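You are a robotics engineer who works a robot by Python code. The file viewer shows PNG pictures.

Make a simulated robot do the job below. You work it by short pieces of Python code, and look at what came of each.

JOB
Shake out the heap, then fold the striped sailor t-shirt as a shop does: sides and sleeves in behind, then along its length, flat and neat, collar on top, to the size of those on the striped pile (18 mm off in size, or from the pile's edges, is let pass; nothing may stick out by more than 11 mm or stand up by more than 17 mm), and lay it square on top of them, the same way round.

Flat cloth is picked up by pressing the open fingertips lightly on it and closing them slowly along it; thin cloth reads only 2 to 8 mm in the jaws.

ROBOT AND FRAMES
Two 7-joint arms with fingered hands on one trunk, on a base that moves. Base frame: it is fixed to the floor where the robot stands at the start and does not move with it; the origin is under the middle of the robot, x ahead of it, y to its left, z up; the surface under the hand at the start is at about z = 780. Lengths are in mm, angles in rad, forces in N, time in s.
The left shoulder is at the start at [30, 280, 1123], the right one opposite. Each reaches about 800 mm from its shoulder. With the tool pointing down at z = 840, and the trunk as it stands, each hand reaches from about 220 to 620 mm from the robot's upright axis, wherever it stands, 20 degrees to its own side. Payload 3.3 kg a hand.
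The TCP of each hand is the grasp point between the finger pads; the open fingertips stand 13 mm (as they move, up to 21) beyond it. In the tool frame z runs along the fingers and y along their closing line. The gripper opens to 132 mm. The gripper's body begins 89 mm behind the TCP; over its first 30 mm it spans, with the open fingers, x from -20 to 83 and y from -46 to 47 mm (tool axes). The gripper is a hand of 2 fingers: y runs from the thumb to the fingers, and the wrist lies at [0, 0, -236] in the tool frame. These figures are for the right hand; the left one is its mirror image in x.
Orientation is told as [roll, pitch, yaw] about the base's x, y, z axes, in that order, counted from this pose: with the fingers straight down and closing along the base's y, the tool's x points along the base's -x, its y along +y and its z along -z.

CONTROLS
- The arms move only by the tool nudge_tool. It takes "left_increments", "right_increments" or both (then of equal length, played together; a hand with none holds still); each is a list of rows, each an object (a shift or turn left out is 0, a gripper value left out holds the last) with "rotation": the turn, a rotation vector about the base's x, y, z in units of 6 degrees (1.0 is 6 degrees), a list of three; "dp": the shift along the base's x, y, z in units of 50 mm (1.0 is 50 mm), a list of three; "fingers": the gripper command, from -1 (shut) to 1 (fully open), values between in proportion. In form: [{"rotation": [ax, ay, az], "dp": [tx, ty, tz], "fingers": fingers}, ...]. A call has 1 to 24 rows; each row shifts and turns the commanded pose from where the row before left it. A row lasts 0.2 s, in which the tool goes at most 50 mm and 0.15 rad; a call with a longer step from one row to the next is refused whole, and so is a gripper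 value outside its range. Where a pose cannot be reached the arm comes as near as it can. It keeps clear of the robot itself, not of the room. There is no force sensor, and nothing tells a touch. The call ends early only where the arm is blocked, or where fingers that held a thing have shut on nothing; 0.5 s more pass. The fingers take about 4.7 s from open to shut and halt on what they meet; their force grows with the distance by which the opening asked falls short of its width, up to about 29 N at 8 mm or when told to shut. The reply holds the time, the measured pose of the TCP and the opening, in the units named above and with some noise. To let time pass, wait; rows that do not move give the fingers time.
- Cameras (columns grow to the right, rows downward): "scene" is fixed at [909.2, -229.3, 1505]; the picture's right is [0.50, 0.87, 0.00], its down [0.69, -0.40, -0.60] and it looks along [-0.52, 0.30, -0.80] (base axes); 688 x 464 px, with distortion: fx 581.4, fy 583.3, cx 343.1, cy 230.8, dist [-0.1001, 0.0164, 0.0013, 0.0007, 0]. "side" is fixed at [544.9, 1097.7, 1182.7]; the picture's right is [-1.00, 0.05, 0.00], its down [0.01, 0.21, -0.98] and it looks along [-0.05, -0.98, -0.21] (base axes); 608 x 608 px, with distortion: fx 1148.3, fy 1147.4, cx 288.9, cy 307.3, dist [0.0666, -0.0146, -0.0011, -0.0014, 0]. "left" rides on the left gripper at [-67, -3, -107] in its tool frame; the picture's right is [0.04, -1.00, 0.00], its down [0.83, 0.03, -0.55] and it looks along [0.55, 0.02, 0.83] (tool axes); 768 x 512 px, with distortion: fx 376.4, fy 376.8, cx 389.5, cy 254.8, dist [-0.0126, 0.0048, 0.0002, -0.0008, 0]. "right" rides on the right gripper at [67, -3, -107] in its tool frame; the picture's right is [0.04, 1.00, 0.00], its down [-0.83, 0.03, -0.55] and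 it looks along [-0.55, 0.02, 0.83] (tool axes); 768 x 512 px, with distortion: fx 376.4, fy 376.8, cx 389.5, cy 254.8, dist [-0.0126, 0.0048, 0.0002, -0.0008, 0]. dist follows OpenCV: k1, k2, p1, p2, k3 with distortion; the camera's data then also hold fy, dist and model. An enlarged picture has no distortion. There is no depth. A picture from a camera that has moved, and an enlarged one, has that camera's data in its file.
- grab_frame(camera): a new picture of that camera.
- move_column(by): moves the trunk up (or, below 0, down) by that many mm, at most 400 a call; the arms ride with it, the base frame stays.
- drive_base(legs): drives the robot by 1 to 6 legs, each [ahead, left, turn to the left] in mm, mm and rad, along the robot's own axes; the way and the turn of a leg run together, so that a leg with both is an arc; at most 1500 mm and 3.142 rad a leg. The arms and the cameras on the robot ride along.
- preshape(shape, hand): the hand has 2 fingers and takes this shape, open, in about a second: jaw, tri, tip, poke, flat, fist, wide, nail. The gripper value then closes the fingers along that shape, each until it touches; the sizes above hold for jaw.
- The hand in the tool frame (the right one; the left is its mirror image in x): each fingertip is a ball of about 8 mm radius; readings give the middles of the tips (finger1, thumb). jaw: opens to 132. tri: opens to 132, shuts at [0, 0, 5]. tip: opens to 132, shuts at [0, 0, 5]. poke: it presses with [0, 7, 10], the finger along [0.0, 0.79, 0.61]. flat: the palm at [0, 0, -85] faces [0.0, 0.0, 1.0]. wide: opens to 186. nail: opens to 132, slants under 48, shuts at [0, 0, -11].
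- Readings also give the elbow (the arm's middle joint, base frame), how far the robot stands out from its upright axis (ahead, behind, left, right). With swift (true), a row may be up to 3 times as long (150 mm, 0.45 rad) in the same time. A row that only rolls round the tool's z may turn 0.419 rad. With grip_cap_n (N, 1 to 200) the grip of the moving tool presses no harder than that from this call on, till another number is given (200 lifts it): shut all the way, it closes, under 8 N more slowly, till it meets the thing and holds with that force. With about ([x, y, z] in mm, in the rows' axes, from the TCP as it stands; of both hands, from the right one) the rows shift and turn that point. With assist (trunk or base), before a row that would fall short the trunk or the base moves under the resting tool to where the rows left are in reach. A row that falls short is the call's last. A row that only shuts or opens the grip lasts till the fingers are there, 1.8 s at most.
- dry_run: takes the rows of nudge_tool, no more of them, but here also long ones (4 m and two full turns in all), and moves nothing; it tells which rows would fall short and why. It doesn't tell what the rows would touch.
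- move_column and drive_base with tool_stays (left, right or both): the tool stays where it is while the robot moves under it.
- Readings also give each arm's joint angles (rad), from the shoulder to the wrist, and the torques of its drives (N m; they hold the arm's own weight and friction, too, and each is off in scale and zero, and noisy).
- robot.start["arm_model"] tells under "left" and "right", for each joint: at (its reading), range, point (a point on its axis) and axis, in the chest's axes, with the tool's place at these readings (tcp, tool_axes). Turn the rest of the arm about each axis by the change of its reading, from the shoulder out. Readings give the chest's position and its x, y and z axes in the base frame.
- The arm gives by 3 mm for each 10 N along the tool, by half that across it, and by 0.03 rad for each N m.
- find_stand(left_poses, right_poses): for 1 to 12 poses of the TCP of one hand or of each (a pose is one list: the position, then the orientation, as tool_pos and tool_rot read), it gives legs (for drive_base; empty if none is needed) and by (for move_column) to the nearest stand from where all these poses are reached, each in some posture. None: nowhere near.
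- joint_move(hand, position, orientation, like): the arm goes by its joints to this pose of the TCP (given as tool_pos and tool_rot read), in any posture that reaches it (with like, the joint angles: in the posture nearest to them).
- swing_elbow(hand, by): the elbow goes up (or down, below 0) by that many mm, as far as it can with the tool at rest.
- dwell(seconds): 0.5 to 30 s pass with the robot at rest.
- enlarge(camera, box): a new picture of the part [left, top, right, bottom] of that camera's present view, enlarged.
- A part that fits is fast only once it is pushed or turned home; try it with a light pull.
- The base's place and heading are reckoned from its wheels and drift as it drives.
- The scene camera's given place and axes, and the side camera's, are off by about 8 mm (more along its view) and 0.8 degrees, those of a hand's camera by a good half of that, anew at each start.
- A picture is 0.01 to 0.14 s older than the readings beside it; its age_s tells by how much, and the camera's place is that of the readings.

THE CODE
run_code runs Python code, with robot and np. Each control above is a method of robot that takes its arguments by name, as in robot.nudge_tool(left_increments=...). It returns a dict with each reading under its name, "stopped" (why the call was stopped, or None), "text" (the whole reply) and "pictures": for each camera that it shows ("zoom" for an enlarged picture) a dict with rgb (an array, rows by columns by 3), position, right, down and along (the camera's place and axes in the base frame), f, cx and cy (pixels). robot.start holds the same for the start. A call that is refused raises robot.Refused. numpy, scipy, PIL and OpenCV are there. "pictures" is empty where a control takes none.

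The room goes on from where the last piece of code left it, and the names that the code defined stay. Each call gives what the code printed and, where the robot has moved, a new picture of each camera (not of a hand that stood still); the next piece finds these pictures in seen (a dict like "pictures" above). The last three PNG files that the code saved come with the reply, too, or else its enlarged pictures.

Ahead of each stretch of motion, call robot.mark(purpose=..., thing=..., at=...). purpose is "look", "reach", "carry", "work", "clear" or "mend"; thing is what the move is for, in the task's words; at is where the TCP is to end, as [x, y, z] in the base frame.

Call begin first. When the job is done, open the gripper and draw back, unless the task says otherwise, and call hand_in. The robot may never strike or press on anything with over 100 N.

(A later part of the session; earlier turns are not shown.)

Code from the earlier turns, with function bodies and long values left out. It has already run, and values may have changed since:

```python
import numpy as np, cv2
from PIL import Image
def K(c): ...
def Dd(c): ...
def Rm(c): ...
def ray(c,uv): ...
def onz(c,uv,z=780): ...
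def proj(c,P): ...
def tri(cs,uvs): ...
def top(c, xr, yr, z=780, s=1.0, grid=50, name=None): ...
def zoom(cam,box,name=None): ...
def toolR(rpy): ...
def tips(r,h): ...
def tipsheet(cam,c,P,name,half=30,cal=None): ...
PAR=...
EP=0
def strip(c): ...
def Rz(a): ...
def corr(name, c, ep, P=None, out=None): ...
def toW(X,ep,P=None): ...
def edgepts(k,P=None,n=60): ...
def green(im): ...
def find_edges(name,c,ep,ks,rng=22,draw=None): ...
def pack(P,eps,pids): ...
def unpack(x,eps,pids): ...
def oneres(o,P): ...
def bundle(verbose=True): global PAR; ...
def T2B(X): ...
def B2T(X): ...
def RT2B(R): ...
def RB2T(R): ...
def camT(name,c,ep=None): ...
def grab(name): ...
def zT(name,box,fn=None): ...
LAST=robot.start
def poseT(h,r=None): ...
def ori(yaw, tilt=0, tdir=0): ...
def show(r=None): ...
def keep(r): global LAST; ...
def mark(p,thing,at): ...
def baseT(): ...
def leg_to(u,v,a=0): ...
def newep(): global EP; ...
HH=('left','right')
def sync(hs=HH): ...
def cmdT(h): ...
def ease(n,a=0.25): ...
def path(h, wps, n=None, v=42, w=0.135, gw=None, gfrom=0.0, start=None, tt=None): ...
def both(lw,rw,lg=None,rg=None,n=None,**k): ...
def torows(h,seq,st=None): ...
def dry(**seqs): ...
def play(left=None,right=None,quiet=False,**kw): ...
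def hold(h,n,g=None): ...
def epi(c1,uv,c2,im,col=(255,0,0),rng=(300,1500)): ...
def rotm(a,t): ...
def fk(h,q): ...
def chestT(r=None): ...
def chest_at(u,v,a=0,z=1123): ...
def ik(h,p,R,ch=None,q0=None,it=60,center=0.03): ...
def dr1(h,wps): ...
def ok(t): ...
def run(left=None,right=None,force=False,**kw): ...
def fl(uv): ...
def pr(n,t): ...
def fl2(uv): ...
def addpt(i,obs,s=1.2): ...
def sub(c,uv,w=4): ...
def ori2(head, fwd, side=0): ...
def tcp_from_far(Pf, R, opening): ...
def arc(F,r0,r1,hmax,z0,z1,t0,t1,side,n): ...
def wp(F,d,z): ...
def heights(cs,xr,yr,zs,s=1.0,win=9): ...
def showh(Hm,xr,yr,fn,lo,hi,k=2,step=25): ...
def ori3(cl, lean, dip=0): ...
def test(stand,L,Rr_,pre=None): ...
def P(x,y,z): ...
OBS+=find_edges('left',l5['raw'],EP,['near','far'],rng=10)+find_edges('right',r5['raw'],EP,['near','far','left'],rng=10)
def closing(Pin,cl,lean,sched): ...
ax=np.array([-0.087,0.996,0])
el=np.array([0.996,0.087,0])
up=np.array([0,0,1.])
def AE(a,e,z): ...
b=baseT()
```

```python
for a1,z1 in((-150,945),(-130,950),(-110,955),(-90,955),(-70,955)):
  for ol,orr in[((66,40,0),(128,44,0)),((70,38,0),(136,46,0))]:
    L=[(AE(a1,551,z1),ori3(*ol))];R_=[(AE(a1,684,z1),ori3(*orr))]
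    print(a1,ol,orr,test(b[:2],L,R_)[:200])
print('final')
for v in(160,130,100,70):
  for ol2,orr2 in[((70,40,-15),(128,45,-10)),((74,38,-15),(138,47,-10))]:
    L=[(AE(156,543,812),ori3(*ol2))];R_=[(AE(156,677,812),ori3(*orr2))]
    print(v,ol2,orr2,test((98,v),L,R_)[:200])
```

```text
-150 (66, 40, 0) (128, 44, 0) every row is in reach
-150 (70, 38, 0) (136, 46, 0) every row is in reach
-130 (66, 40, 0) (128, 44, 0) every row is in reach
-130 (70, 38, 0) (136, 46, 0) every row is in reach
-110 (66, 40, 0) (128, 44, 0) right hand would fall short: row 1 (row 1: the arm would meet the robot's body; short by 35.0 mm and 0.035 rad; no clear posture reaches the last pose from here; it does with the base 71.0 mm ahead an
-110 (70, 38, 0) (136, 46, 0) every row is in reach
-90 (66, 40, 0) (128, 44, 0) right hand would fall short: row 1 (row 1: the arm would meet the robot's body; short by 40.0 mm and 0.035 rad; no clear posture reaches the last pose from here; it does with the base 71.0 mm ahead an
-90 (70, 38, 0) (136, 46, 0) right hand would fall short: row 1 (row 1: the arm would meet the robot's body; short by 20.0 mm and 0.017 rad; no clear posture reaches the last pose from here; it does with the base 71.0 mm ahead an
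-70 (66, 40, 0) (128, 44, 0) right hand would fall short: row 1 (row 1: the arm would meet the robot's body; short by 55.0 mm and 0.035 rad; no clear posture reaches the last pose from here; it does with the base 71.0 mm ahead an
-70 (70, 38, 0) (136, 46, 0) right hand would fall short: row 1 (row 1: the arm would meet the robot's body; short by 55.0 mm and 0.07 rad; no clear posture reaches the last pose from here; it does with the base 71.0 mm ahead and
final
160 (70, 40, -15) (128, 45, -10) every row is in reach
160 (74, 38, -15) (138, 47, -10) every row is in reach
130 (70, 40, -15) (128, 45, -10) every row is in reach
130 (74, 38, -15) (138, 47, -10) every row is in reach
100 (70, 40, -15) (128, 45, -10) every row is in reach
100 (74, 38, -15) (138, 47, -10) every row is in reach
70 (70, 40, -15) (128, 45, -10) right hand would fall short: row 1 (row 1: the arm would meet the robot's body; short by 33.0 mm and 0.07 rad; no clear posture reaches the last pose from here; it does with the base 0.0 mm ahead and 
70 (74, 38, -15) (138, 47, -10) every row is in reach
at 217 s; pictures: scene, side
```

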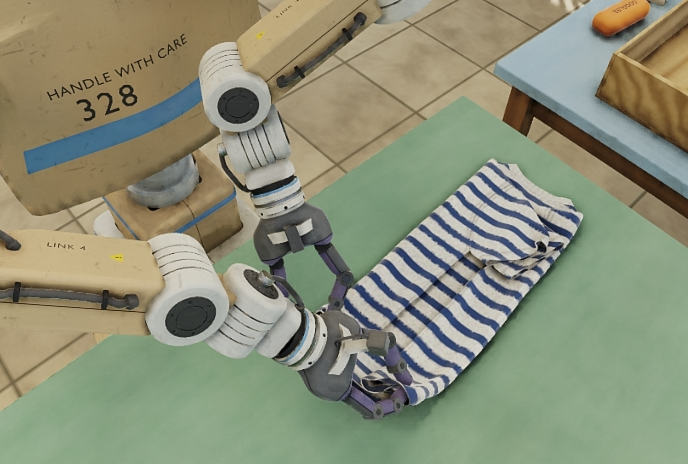

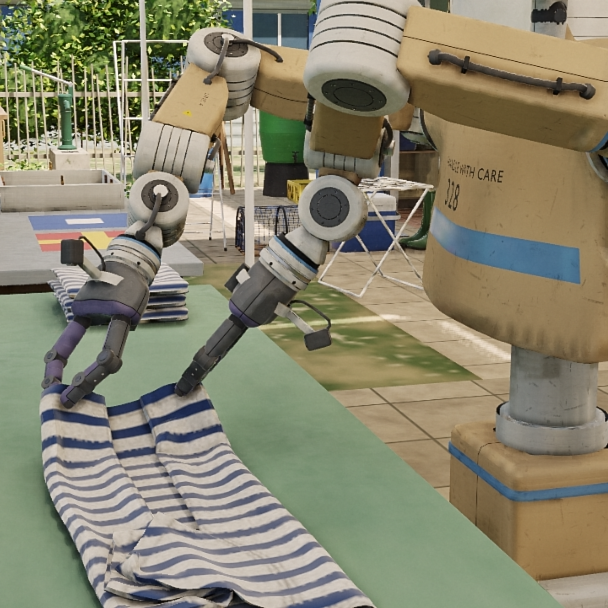

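```python
oL=ori3(65,40,2); oR=ori3(128,44,2)
S=both([(AE(-215,547,898),ori3(67,39,5)),(AE(-160,551,940),oL)],[(AE(-217,679,898),ori3(127,44,5)),(AE(-160,684,940),oR)],v=26)
r=run(**S)
if r is not None and not r['stopped']:
    c1=grab('scene'); Image.fromarray(c1['rgb']).save('mid.png')
    b=baseT(); d=ax*215-el*16
    r=keep(robot.drive_base(legs=[leg_to(b[0]+d[0],b[1]+d[1])])); newep(); sync(); show(); print(r['text'].split('\n')[0]); print(baseT())
    for h in HH: p=poseT(h)[0]; print(h,'a',p@ax,'e',p@el)
```

```text
t 219.8 stopped None base [180.0, -174.0, 0.233] chestT [ 154. -204. 1119.]
  left [ 563.5 -109.6  939.9] rpy [ -2.8  39.8 153.5] w 7.8 [[-0.1, 7.1, 3.7], [0.3, -10.0, 4.2]] q [2.159, 0.328, -1.855, 2.288, -1.155, -0.386, 1.506] elb [ 418.  143. 1257.]
  right [695.5 -98.3 940.4] rpy [  -3.1   43.9 -144.4] w 6.7 [[-0.3, 5.7, 2.0], [0.6, -10.0, 4.0]] q [1.998, -0.182, -2.028, 1.196, -0.641, -0.019, -2.243] elb [ 436. -409. 1211.]
  err left [ 0.7  1.8 -0.1]
  err right [0.3 1.6 0.4]
t 222.1 stopped None base [103.7, 28.5, 0.228] chestT [ 122.    9. 1119.]
  left [532.  103.4 939.5] rpy [ -2.7  39.9 153.3] w 7.8 [[-0.1, 7.1, 3.7], [0.3, -10.0, 4.2]] q [2.159, 0.328, -1.857, 2.288, -1.155, -0.386, 1.504] elb [ 387.  356. 1257.]
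  right [664.  114.8 940.5] rpy [  -3.1   43.9 -144.4] w 6.7 [[-0.3, 5.7, 2.0], [0.6, -10.0, 4.0]] q [1.998, -0.182, -2.028, 1.196, -0.641, -0.019, -2.243] elb [ 404. -196. 1211.]
time: 222.1
[ 1.08296611e+02  8.55759236e+00 -1.71040322e-03]
left a 56.670534941720526 e 538.8799585702604
right a 56.59390156084679 e 671.3222539429055
at 222 s; pictures: scene, right, left, side, mid.png
```

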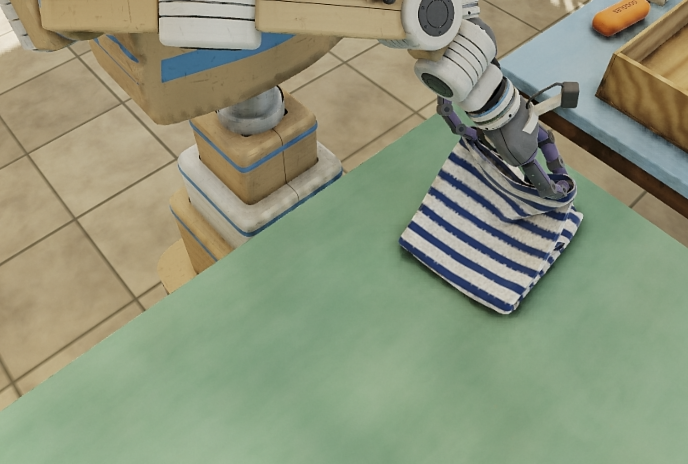

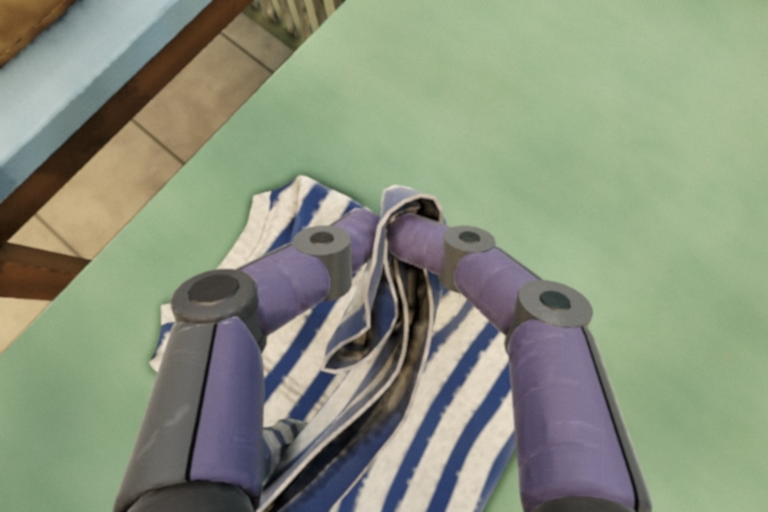

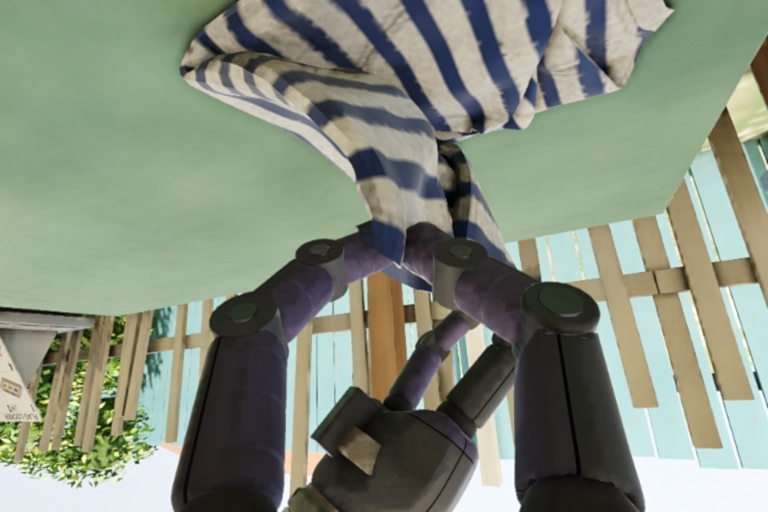

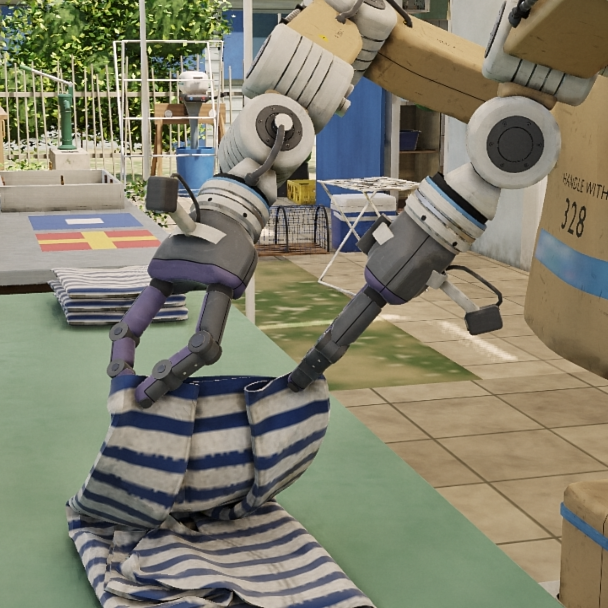

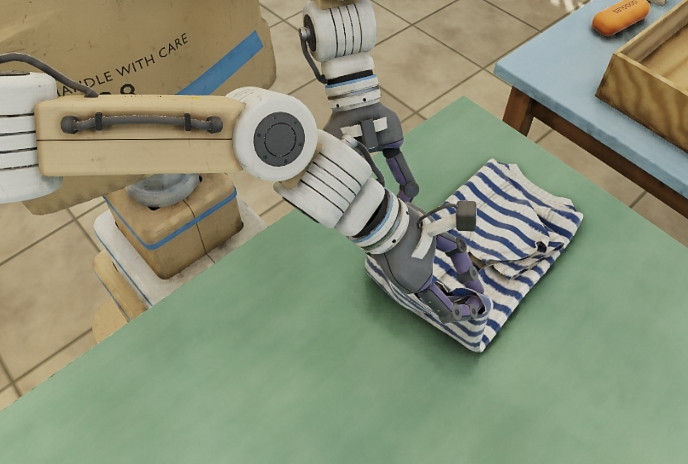

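```python
b=baseT()
pl,Rl=poseT('left'); pr_,Rr=poseT('right')
for st in[(92,185),(92,175)]:
    print(st,test(st,[(pl,Rl),(AE(156,543,812),ori3(70,40,-18))],[(pr_,Rr),(AE(156,677,812),ori3(128,45,-15))]))
    print(' pinch',test(st,[(AE(175,548,800),ori3(68,40,-12)),(AE(100,548,1000),ori3(62,34,-4)),(AE(60,548,1090),ori3(60,30,0))],[(AE(175,673,800),ori3(124,42,-12)),(AE(100,673,1000),ori3(128,44,-4)),(AE(60,673,1090),ori3(130,45,0))]))
t=test((92,180),[(pl,Rl)],[(pr_,Rr)])
if 'every row is in reach' in t:
    r=keep(robot.drive_base(legs=[leg_to(92,180)],tool_stays='both')); newep(); sync(); show(); print(r['text'][:300]); print(baseT())
    for h in HH: p=poseT(h)[0]; print(h,'a',p@ax,'e',p@el)
```

```text
(92, 185) every row is in reach
 pinch every row is in reach
(92, 175) every row is in reach
 pinch every row is in reach
t 226.6 stopped None base [49.9, 191.1, 0.234] chestT [ 106.  177. 1119.]
  left [532.8 103.3 939.2] rpy [ -2.9  39.8 153.9] w 7.8 [[-0.1, 7.1, 3.7], [0.3, -10.0, 4.2]] q [2.103, -0.241, -1.792, 1.648, -1.168, -0.262, 1.477] elb [ 367.  364. 1241.]
  right [664.6 116.1 940.2] rpy [  -3.2   44.  -144. ] w 6.7 [[-0.3, 5.7, 2.0], [0.6, -10.0, 4.0]] q [2.056, 0.347, -2.114, 1.599, -0.522, -0.045, -2.447] elb [ 386. -176. 1225.]
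time: 226.6
left_tool_pos: [495.5, 217.4, 939.2]
left_tool_rot: [-0.051, 0.695, 2.915]
left_grip_width: 7.8
left_shape: jaw
left_fingertips: [[-0.1, 7.1, 3.7], [0.3, -10.0, 4.2]]
left_joint angles: [2.103, -0.241, -1.792, 1.648, -1.168, -0.262, 1.477]
left_joint torques: [11.93, 4.7, 3.83, -1.25, -0
[9.29331044e+01 1.79136497e+02 4.28959678e-03]
left a 56.51633815284465 e 539.671130865213
right a 57.83049082503964 e 672.0433615920696
at 227 s; pictures: scene, side
```

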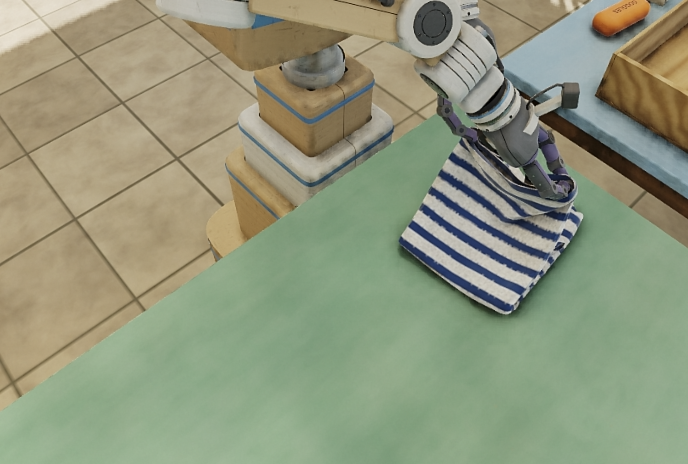

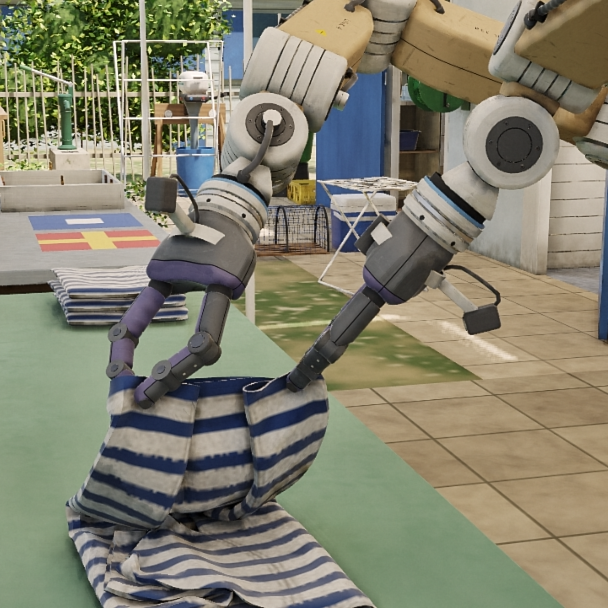

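```python
ims=[]
for n in HH:
    c=grab(n); d=c['rgb'].copy()
    o=find_edges(n,c['raw'],EP,['near','far','left'],rng=14,draw=d); OBS+=o; ims.append(d); print(n,[(x['k'],len(x['uv'])) for x in o])
Image.fromarray(np.hstack(ims)).save('e.png')
bundle(False); print({e:v.round(4) for e,v in PAR['ep'].items()})
print([(o['cam'],o['k'],round(float(np.sqrt((oneres(o,PAR)**2).mean())),2)) for o in OBS if o['ep']==EP])
for h in HH: p=poseT(h)[0]; print(h,p.round(1),'a',p@ax,'e',p@el)
print(baseT())
z=zT('scene',(380,130,610,330),'z1.png')
top(z,(470,760),(-110,290),z=792,s=2.5,name='t.png');
```

```text
left [('far', 28), ('left', 19)]
right [('left', 33)]
{0: array([0., 0., 0.]), 1: array([-0.5849,  0.5045, -0.0013]), 2: array([-0.2358,  0.0256, -0.0012]), 3: array([ 0.1132, -0.4532, -0.0011]), 4: array([ 0.4351,  0.7585, -0.001 ]), 5: array([-0.4384,  4.6198, -0.0064]), 6: array([-1.2694e+00,  2.9575e+00, -1.9000e-03]), 7: array([-2.1004,  1.2952,  0.0026])}
[('left', 'far', 1.51), ('left', 'left', 0.23), ('right', 'left', 0.26)]
left [529.4 105.  939.2] a 58.48215855438395 e 536.4098203622196
right [661.1 118.9 940.2] a 60.88286786627076 e 668.7668037807374
[8.89045693e+01 1.77197998e+02 1.24983662e-02]
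at 228 s; pictures: e.png, z1.png, t.png
```

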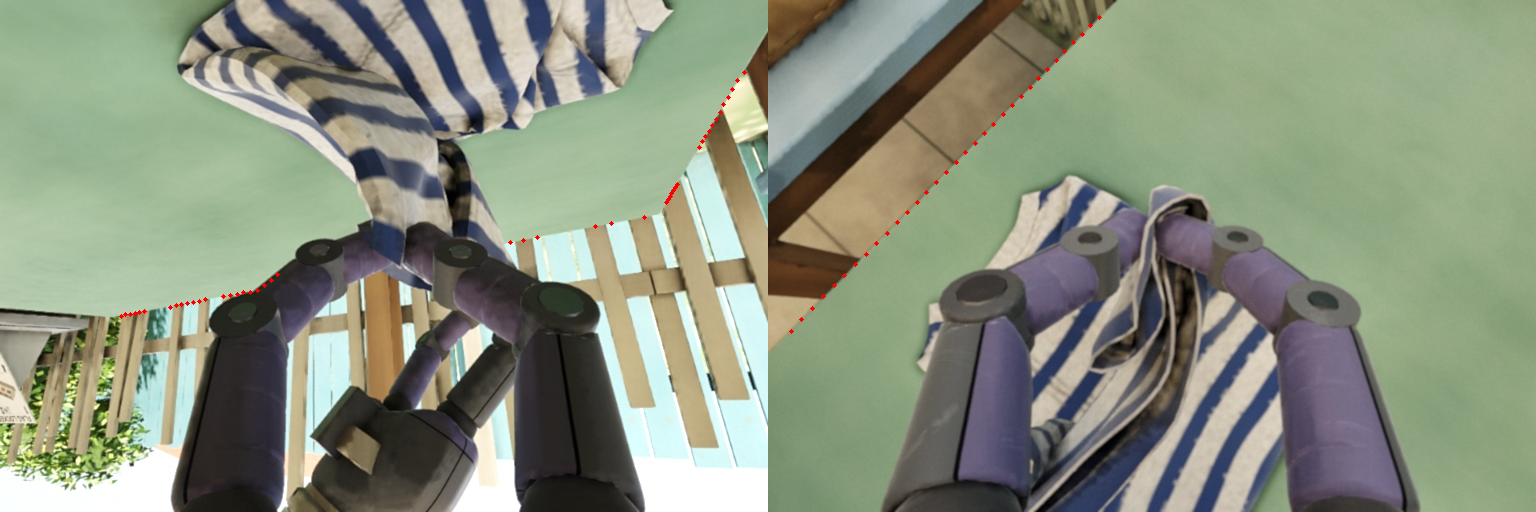

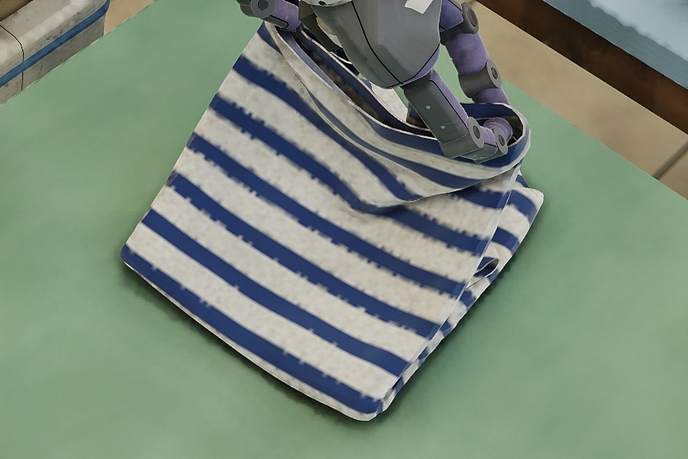

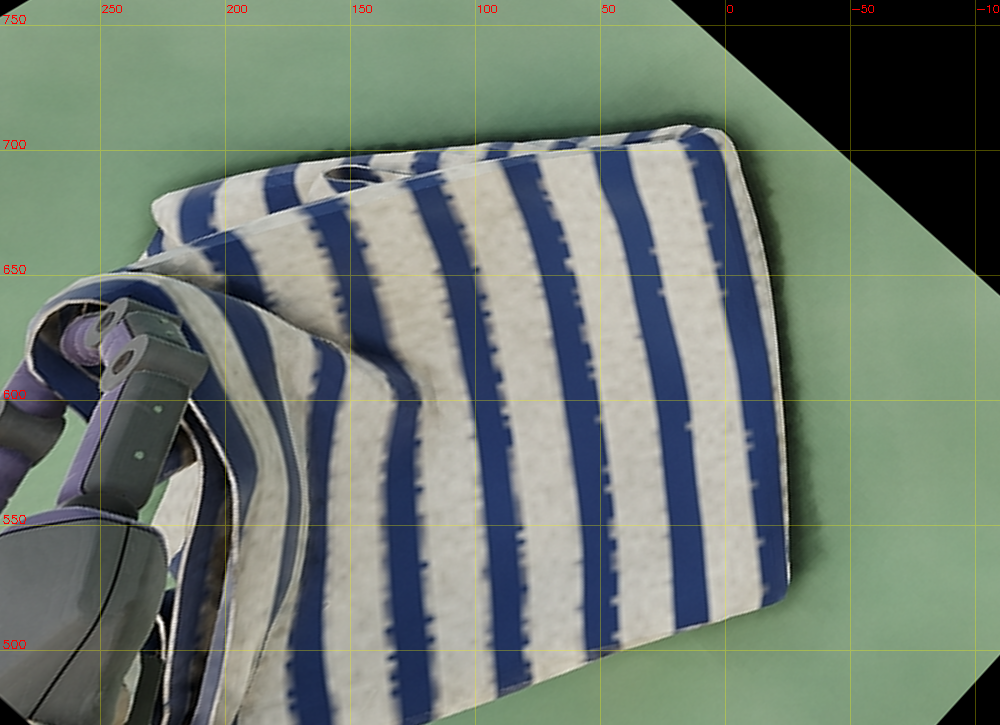

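```python
for o in OBS:
    if o['ep']==EP and o['t']=='edge' and o['k']=='far':
        m=~((o['uv'][:,0]>240)&(o['uv'][:,0]<500)); o['uv']=o['uv'][m]
bundle(False); print({e:v.round(4) for e,v in PAR['ep'].items() if e>4})
cd=robot.grab_frame(camera='side')['pictures']['side']
TP=np.array([tips(LAST,'left')[1],tips(LAST,'right')[1]])
cal=lambda z: corr('side',z,EP,out=EP)
zs=tipsheet('side',cal(cd),TP,'tips.png',cal=cal)
```

```text
{5: array([-0.4578,  4.6922, -0.0066]), 6: array([-1.7314e+00,  2.9909e+00, -2.1000e-03]), 7: array([-3.0050e+00,  1.2896e+00,  2.3000e-03])}
0 [500.3 226.8 936.6] pred in tile [150.3 150.2] origin 155 155
1 [615.  268.7 938.1] pred in tile [150.  150.6] origin 157 159
at 228 s; pictures: tips.png
```

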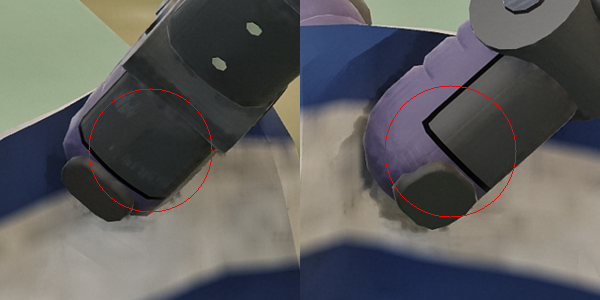

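```python
for X,z,uv in zip(TP,zs,[(126,154),(131,154)]):
    OBS.append(dict(t='tip',cam='side',c=strip(z),ep=EP,X=X,uv=np.array(uv)+z['o'],s=7.0))
bundle(False); print({e:v.round(4) for e,v in PAR['ep'].items() if e>4})
print([(o['t'],o['cam'],round(float(np.sqrt((oneres(o,PAR)**2).mean())),2)) for o in OBS if o['ep']==EP])
for h in HH: p=poseT(h)[0]; print(h,p.round(1),'a',p@ax,'e',p@el)
z=zT('scene',(380,130,610,330))
for uv in[(124,258),(170,298),(250,360),(330,407),(368,420)]:
    for zz in(788,796):
        X=onz(z,[uv],zz)[0]; print(uv,zz,X.round(1),'a %.1f e %.1f'%(X@ax,X@el))
X=onz(z,[(543,194)],790)[0]; print('far shoulder',X.round(1),X@ax,X@el)
zT('side',(40,350,380,608),'z2.png');
```

```text
{5: array([-0.3914,  4.9515, -0.0069]), 6: array([-9.4410e-01,  3.3198e+00, -2.4000e-03]), 7: array([-1.4968,  1.688 ,  0.0022])}
[('edge', 'left', 0.22), ('edge', 'left', 0.23), ('edge', 'right', 0.25), ('tip', 'side', 0.17), ('tip', 'side', 0.08)]
left [530.1 105.  939.2] a 58.427257068383994 e 537.1302241956341
right [661.8 118.8 940.2] a 60.76794406053649 e 669.4882826932366
(124, 258) 788 [523.3 -20.9 788. ] a -66.4 e 519.4
(124, 258) 796 [526.7 -25.4 796. ] a -71.1 e 522.4
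(170, 298) 788 [565.4 -21.2 788. ] a -70.3 e 561.3
(170, 298) 796 [568.4 -25.7 796. ] a -75.0 e 563.9
(250, 360) 788 [631.  -17.5 788. ] a -72.4 e 627.0
(250, 360) 796 [633.2 -22.1 796. ] a -77.1 e 628.8
(330, 407) 788 [686.  -6. 788.] a -65.7 e 682.7
(330, 407) 796 [687.6 -10.7 796. ] a -70.5 e 683.9
(368, 420) 788 [707.3   4.3 788. ] a -57.3 e 704.8
(368, 420) 796 [ 7.086e+02 -5.000e-01  7.960e+02] a -62.1 e 705.7
far shoulder [678.9 230.9 790. ] 170.86845835144064 696.3100041823767
at 228 s; pictures: z2.png
```

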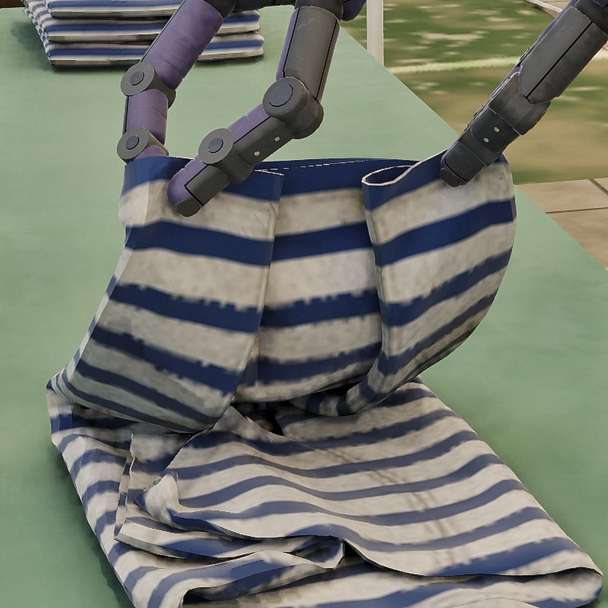

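```python
oL2=ori3(70,40,-18); oR2=ori3(128,45,-15)
S=both([(AE(91,539,912),ori3(66,40,-3)),(AE(121,540,872),ori3(68,40,-9)),(AE(143,540,838),ori3(69,40,-15)),(AE(151,540,822),oL2)],
       [(AE(91,673,912),ori3(128,44,-2)),(AE(121,675,872),ori3(128,45,-7)),(AE(143,675,838),ori3(128,45,-12)),(AE(151,675,822),oR2)],v=18)
r=run(**S)
z=zT('scene',(380,120,610,330),'z1.png')
top(z,(470,760),(-110,290),z=800,s=2.5,name='t.png');
zT('side',(40,440,400,608),'z2.png');
```

```text
t 231.4 stopped None base [50.0, 191.0, 0.234] chestT [ 103.  177. 1119.]
  left [524.9 198.8 821.8] rpy [ 22.9  37.7 174.5] w 7.8 [[-0.1, 7.1, 3.7], [0.3, -10.0, 4.2]] q [1.717, 0.297, -1.99, 2.007, -0.653, -0.667, 1.22] elb [ 399.  522. 1135.]
  right [658.9 211.3 821.8] rpy [  20.7   43.2 -127.5] w 7.0 [[-0.3, 5.7, 2.0], [0.6, -10.0, 4.0]] q [1.791, -0.124, -2.217, 1.344, -0.583, -0.442, -2.414] elb [ 406.  -41. 1151.]
  err left [ 0.2  1.4 -0.2]
  err right [-0.3  2.2 -0.2]
at 232 s; pictures: scene, right, left, side, z1.png, t.png, z2.png
```

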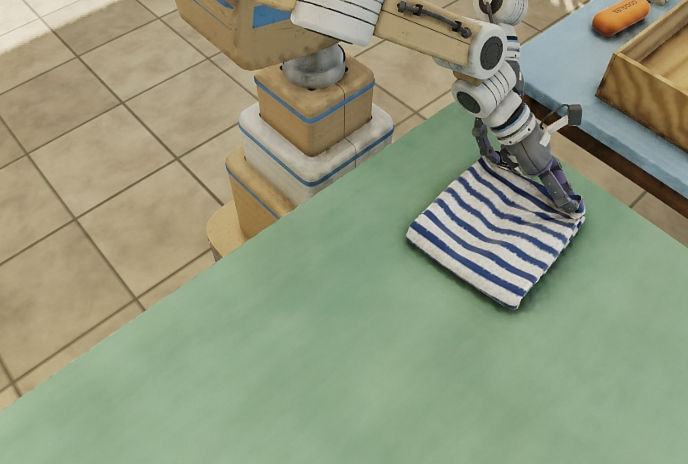

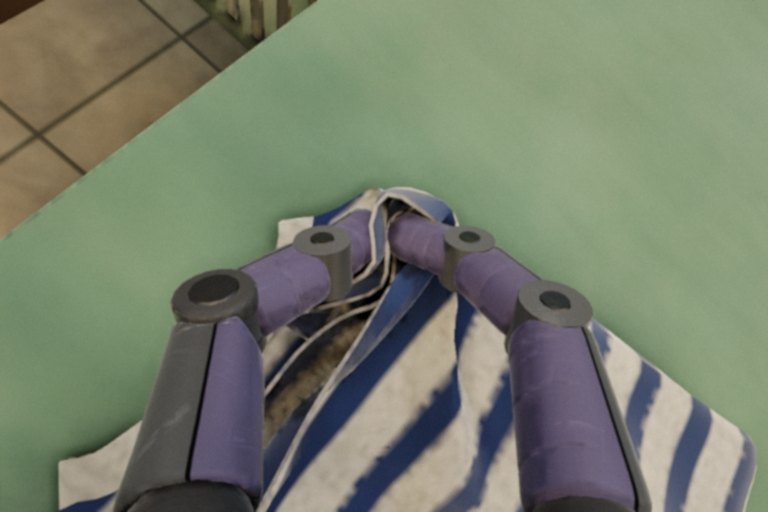

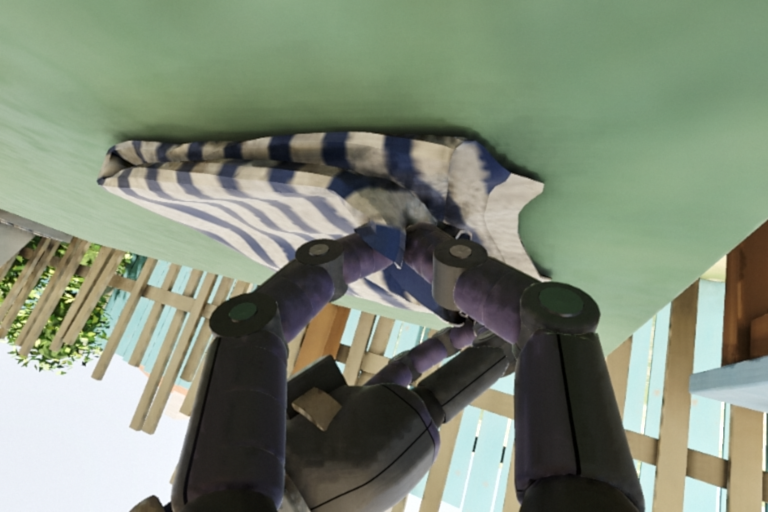

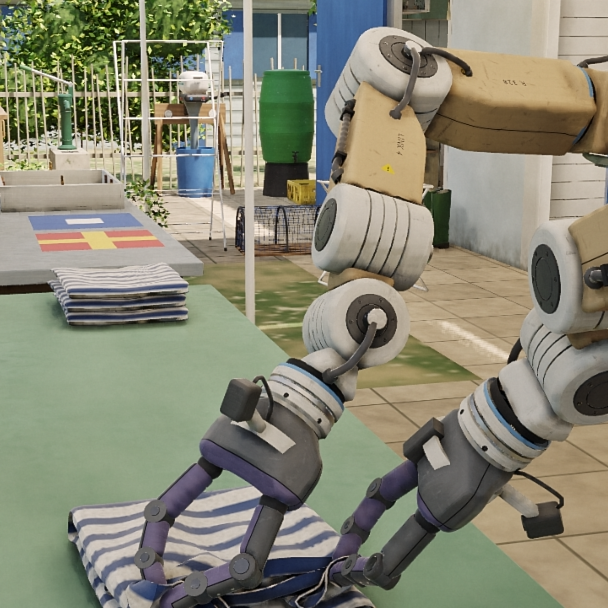

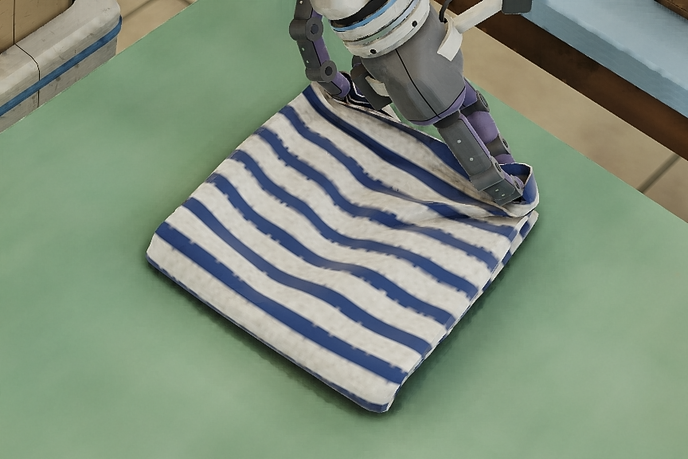

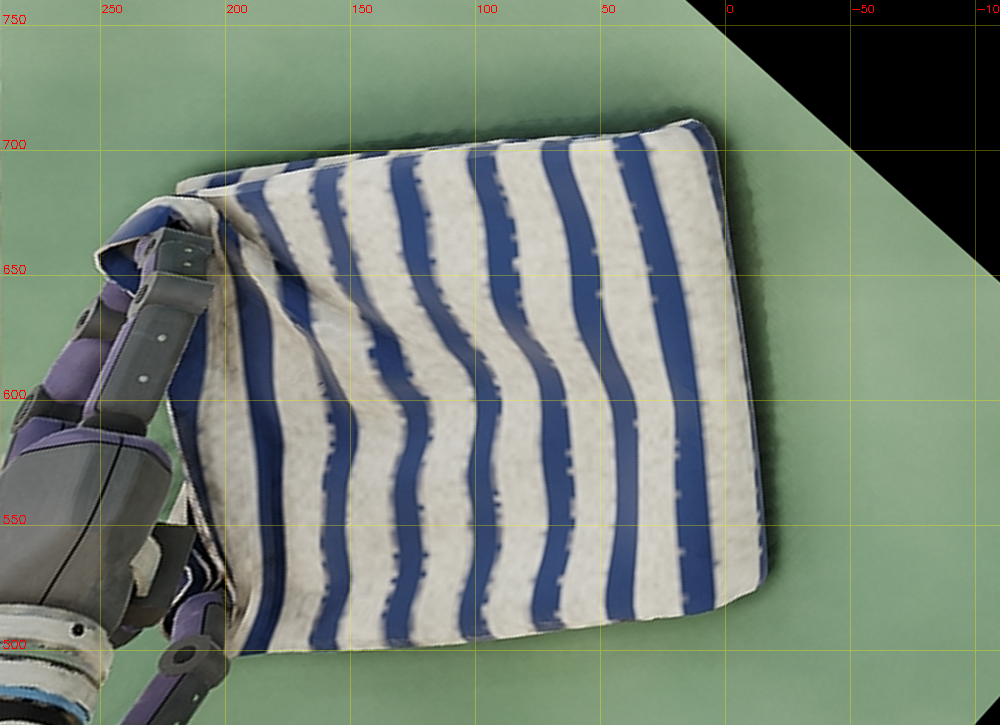

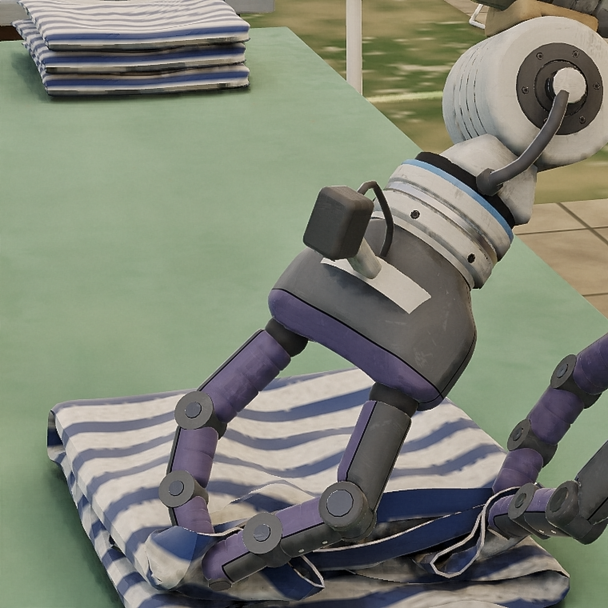

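```python
z=zT('scene',(380,120,610,330))
for uv in[(147,258),(200,301),(260,343),(330,388),(380,412)]:
    for zz in(786,792):
        X=onz(z,[uv],zz)[0]; print(uv,zz,X.round(1),'a %.1f e %.1f'%(X@ax,X@el))
zl=zT('left',(300,120,570,330),'z1.png'); zr=zT('right',(240,160,510,420),'z2.png')
cl_=grab('left');cr_=grab('right')
for nm,c,uv,zz in[('near collar',cl_,(543,183),786),('near shoulder',cl_,(477,140),788),('far collar L',cl_,(552,279),786),('far collar R',cr_,(278,219),786),('far shoulder R',cr_,(368,190),790),('near collar R',cr_,(59,460),786),('fold near',cl_,(107,150),790),('fold near top',cl_,(98,180),803),('fold far R',cr_,(752,440),800)]:
    X=onz(c,[uv],zz)[0]; print(nm,X.round(1),'a %.1f e %.1f'%(X@ax,X@el))
pr('near collar',tri([cl_,cr_],[(543,183),(59,460)])); pr('far collar',tri([cl_,cr_],[(552,279),(278,219)]))
zs_=zT('scene',(460,130,600,240),'z3.png')
```

```text
(147, 258) 786 [522.5  -7.3 786. ] a -52.7 e 519.8
(147, 258) 792 [525.1 -10.8 792. ] a -56.4 e 522.1
(200, 301) 786 [572.   -6.1 786. ] a -55.8 e 569.2
(200, 301) 792 [574.2  -9.6 792. ] a -59.5 e 571.0
(260, 343) 786 [621.8  -0.8 786. ] a -54.9 e 619.3
(260, 343) 792 [623.6  -4.4 792. ] a -58.6 e 620.7
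(330, 388) 786 [675.2   7.3 786. ] a -51.5 e 673.2
(330, 388) 792 [676.5   3.7 792. ] a -55.1 e 674.1
(380, 412) 786 [708.2  17.6 786. ] a -44.1 e 706.9
(380, 412) 792 [709.2  13.9 792. ] a -47.8 e 707.6
near collar [531.3 241.5 786. ] a 194.3 e 550.1
near shoulder [505.  222.5 788. ] a 177.6 e 522.3
far collar L [639.7 246.5 786. ] a 189.9 e 658.6
far collar R [645.9 248.2 786. ] a 191.0 e 664.9
far shoulder R [680.7 229.5 790. ] a 169.4 e 697.9
near collar R [540.3 242.1 786. ] a 194.2 e 559.2
fold near [519.8  -5.6 790. ] a -50.8 e 517.3
fold near top [536.5 -34.5 803. ] a -81.1 e 531.3
fold far R [717.5   7.6 800. ] a -54.9 e 715.3
near collar [538.3 241.8 782. ] [1. 1.]
far collar [646.1 247.4 784.2] [1.1 1.1]
at 232 s; pictures: z1.png, z2.png, z3.png
```

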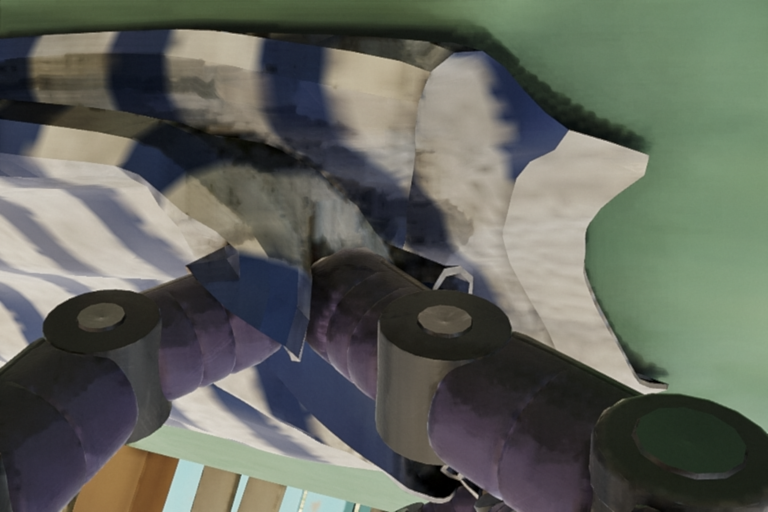

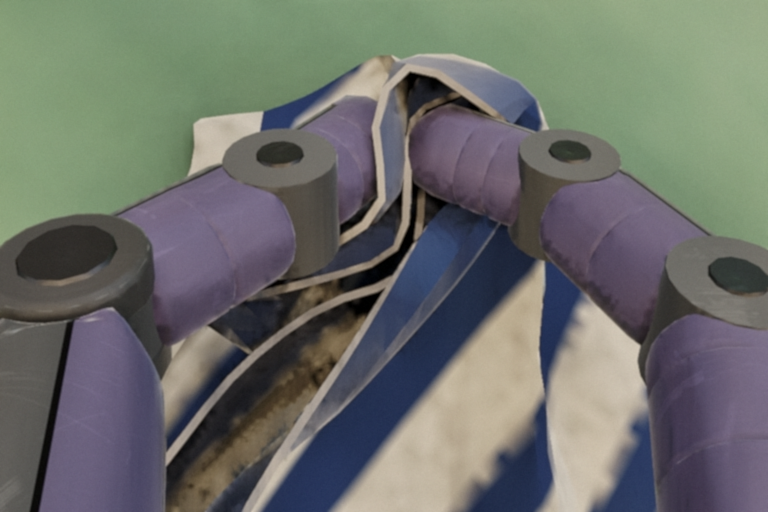

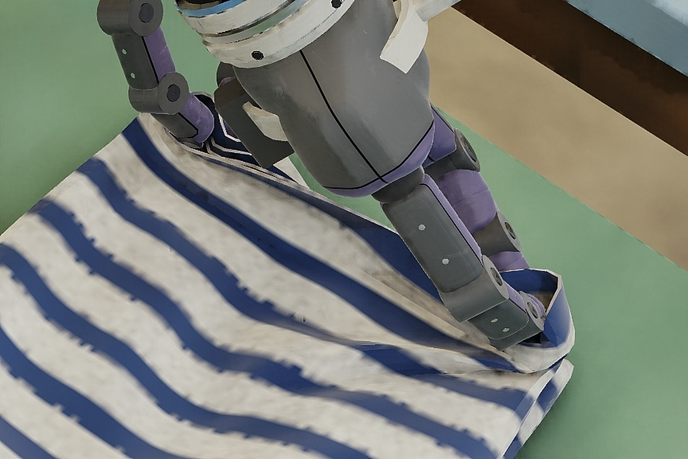

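```python
mark('clear','striped sailor t-shirt: let go of the hem',AE(175,608,862))
def rel(h,e,R):
    p0=cmdT(h)[0]; p1=AE(156,e,815); out=[((p0+p1)/2,R,None),(p1,R,None)]
    d=-R[:,1]  # toward the thumb
    for o,dz in[(13,0),(18.5,2),(24,4),(29.5,7),(35,12),(40,20)]:
        out.append((p1+d*(o-7.5)/2+up*dz+ax*dz*0.25,R,o))
    return out
SL=rel('left',540,oL2);SR=rel('right',676,oR2)
tl=path('left',[(AE(178,546,862),ori3(70,40,-14))],n=4,start=SL[-1][:2]); tr=path('right',[(AE(178,669,862),ori3(125,43,-14))],n=4,start=SR[-1][:2])
for p,R,g in SL+tl: print(p.round(1),g)
r=run(left=SL+tl,right=SR+tr)
z=zT('scene',(380,120,610,330),'z1.png')
zT('side',(40,440,400,608),'z2.png');
```

```text
[524.5 199.9 818.5] None
[524.3 202.4 815. ] None
[525.2 204.8 814.2] 13
[526.  207.8 815.3] 18.5
[526.9 210.7 816.5] 24
[527.7 213.9 818.6] 29.5
[528.5 217.6 822.8] 35
[529.1 221.9 830. ] 40
[529.  222.4 836.3] None
[528.7 223.3 846. ] None
[528.5 224.2 855.7] None
[528.3 224.8 862. ] None
t 234.9 stopped None base [50.0, 191.0, 0.234] chestT [ 103.  177. 1119.]
  left [528.1 226.4 862. ] rpy [ 18.3  38.5 171.6] w 40.3 [[-0.3, 28.5, 5.6], [0.3, -28.1, 5.1]] q [1.869, 0.339, -1.963, 2.098, -0.796, -0.586, 1.337] elb [ 390.  533. 1177.]
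  right [650.  237.5 862.1] rpy [  19.2   41.4 -131.9] w 39.2 [[-0.5, 27.5, 4.5], [0.5, -28.8, 5.1]] q [1.838, -0.201, -2.053, 1.265, -0.813, -0.374, -2.346] elb [ 398.  -16. 1166.]
  err left [-0.2  1.6  0. ]
  err right [-0.8  2.   0.1]
at 235 s; pictures: scene, right, left, side, z1.png, z2.png
```

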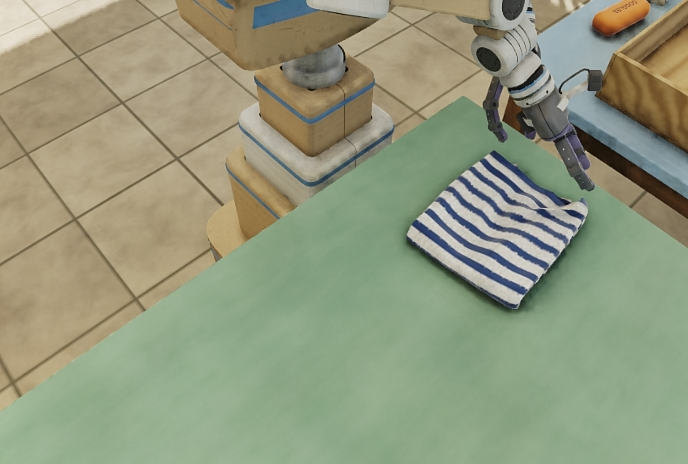

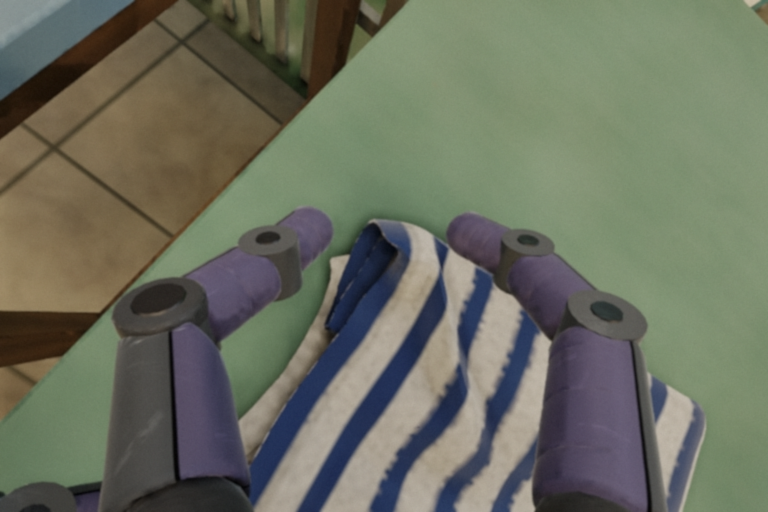

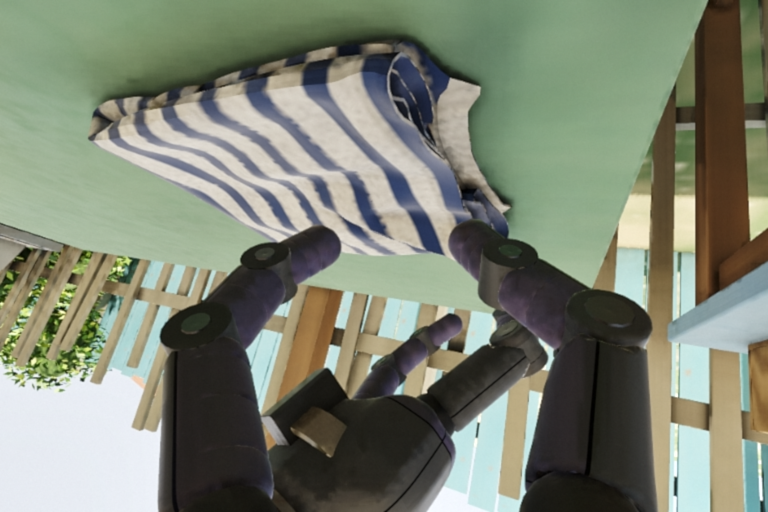

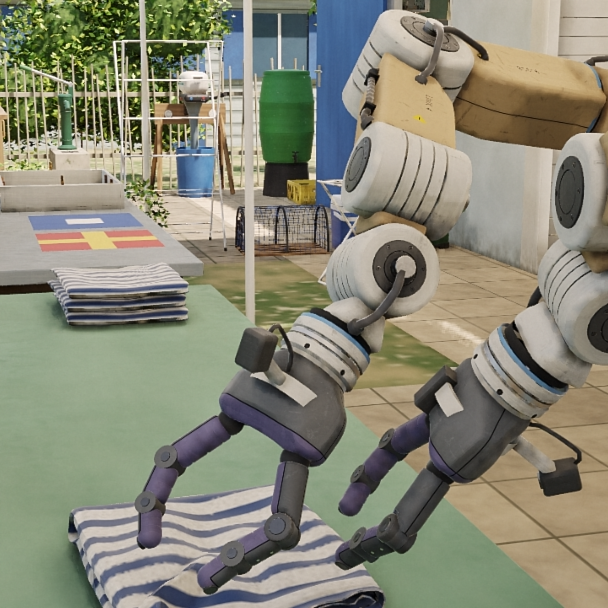

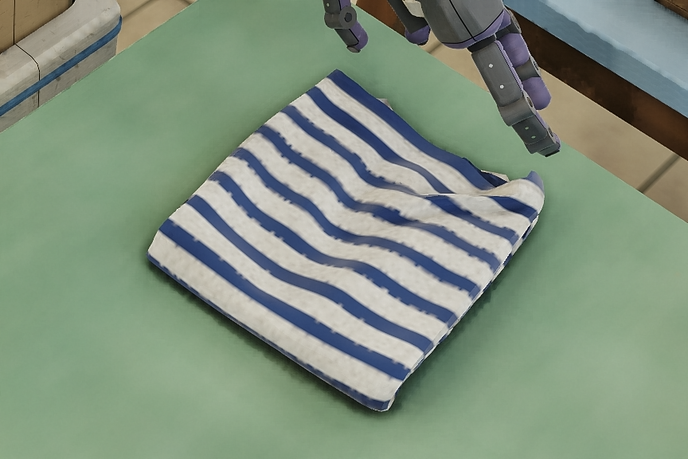

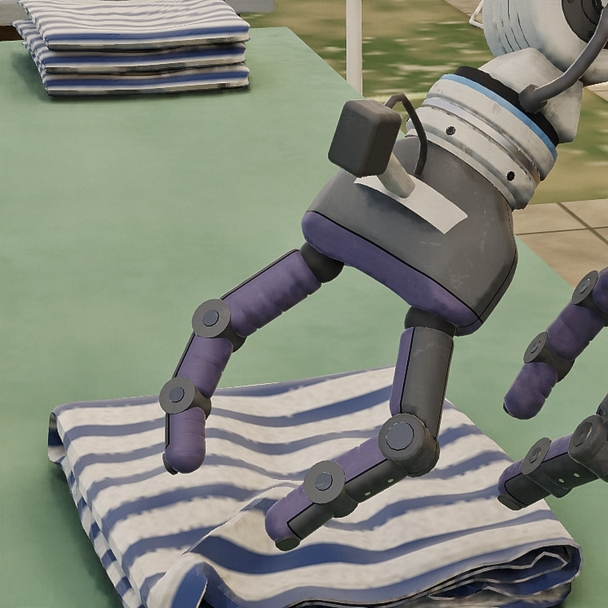

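```python
zr=zT('right',(240,190,510,370),'z1.png'); zl=zT('left',(330,20,570,180),'z2.png'); zl2=zT('left',(400,150,560,260),'z3.png')
cl_=grab('left');cr_=grab('right');cs=zT('scene',(380,120,610,330))
```

```text
at 235 s; pictures: z1.png, z2.png, z3.png
```

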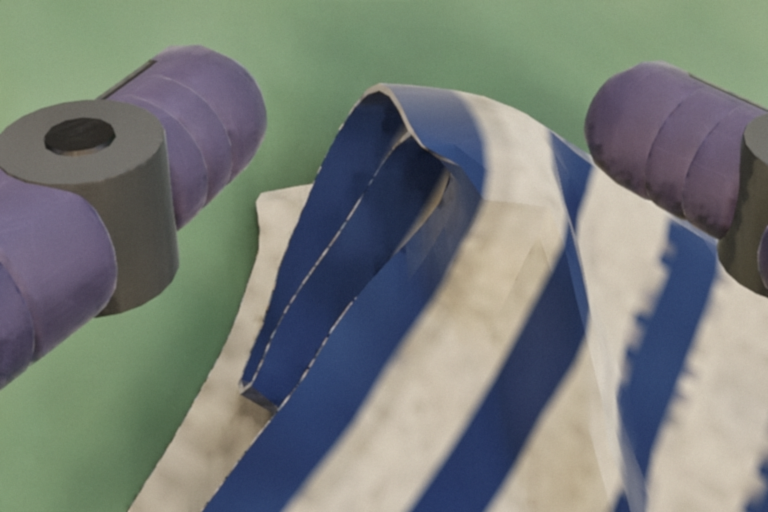

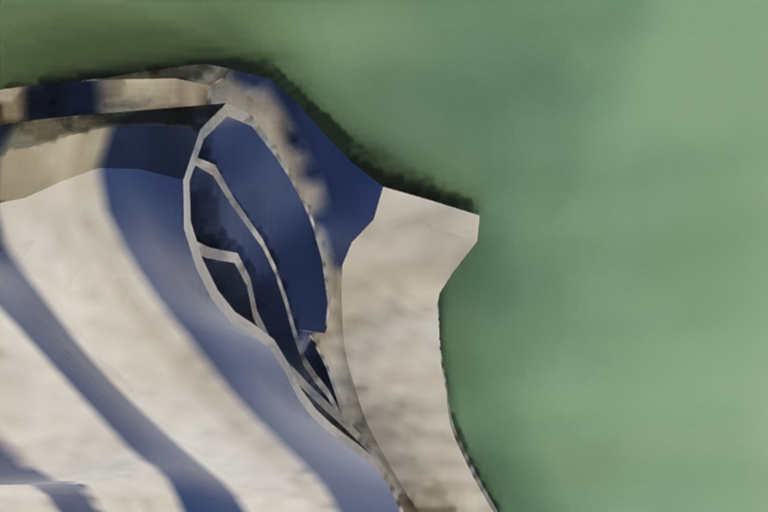

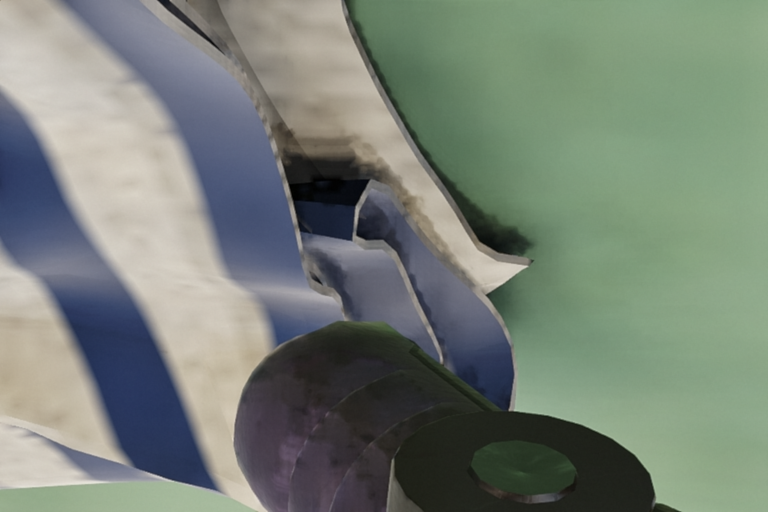

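```python
cs2=zT('scene',(460,130,610,250),'z1.png')
a_=top(cs,(470,740),(-40,280),z=800,s=2.2); b_=top(cr_,(470,740),(-40,280),z=800,s=2.2)
Image.fromarray(np.hstack([a_,b_])).save('t.png')
cd=zT('side',(50,470,400,608))
Hm=heights([cs,cr_,cd],(490,720),(-20,260),np.arange(780,835,1.5),s=1.0)
showh(Hm,(490,720),(-20,260),'hm.png',780,830,k=3,step=16)
```

```text
at 235 s; pictures: z1.png, t.png, hm.png
```

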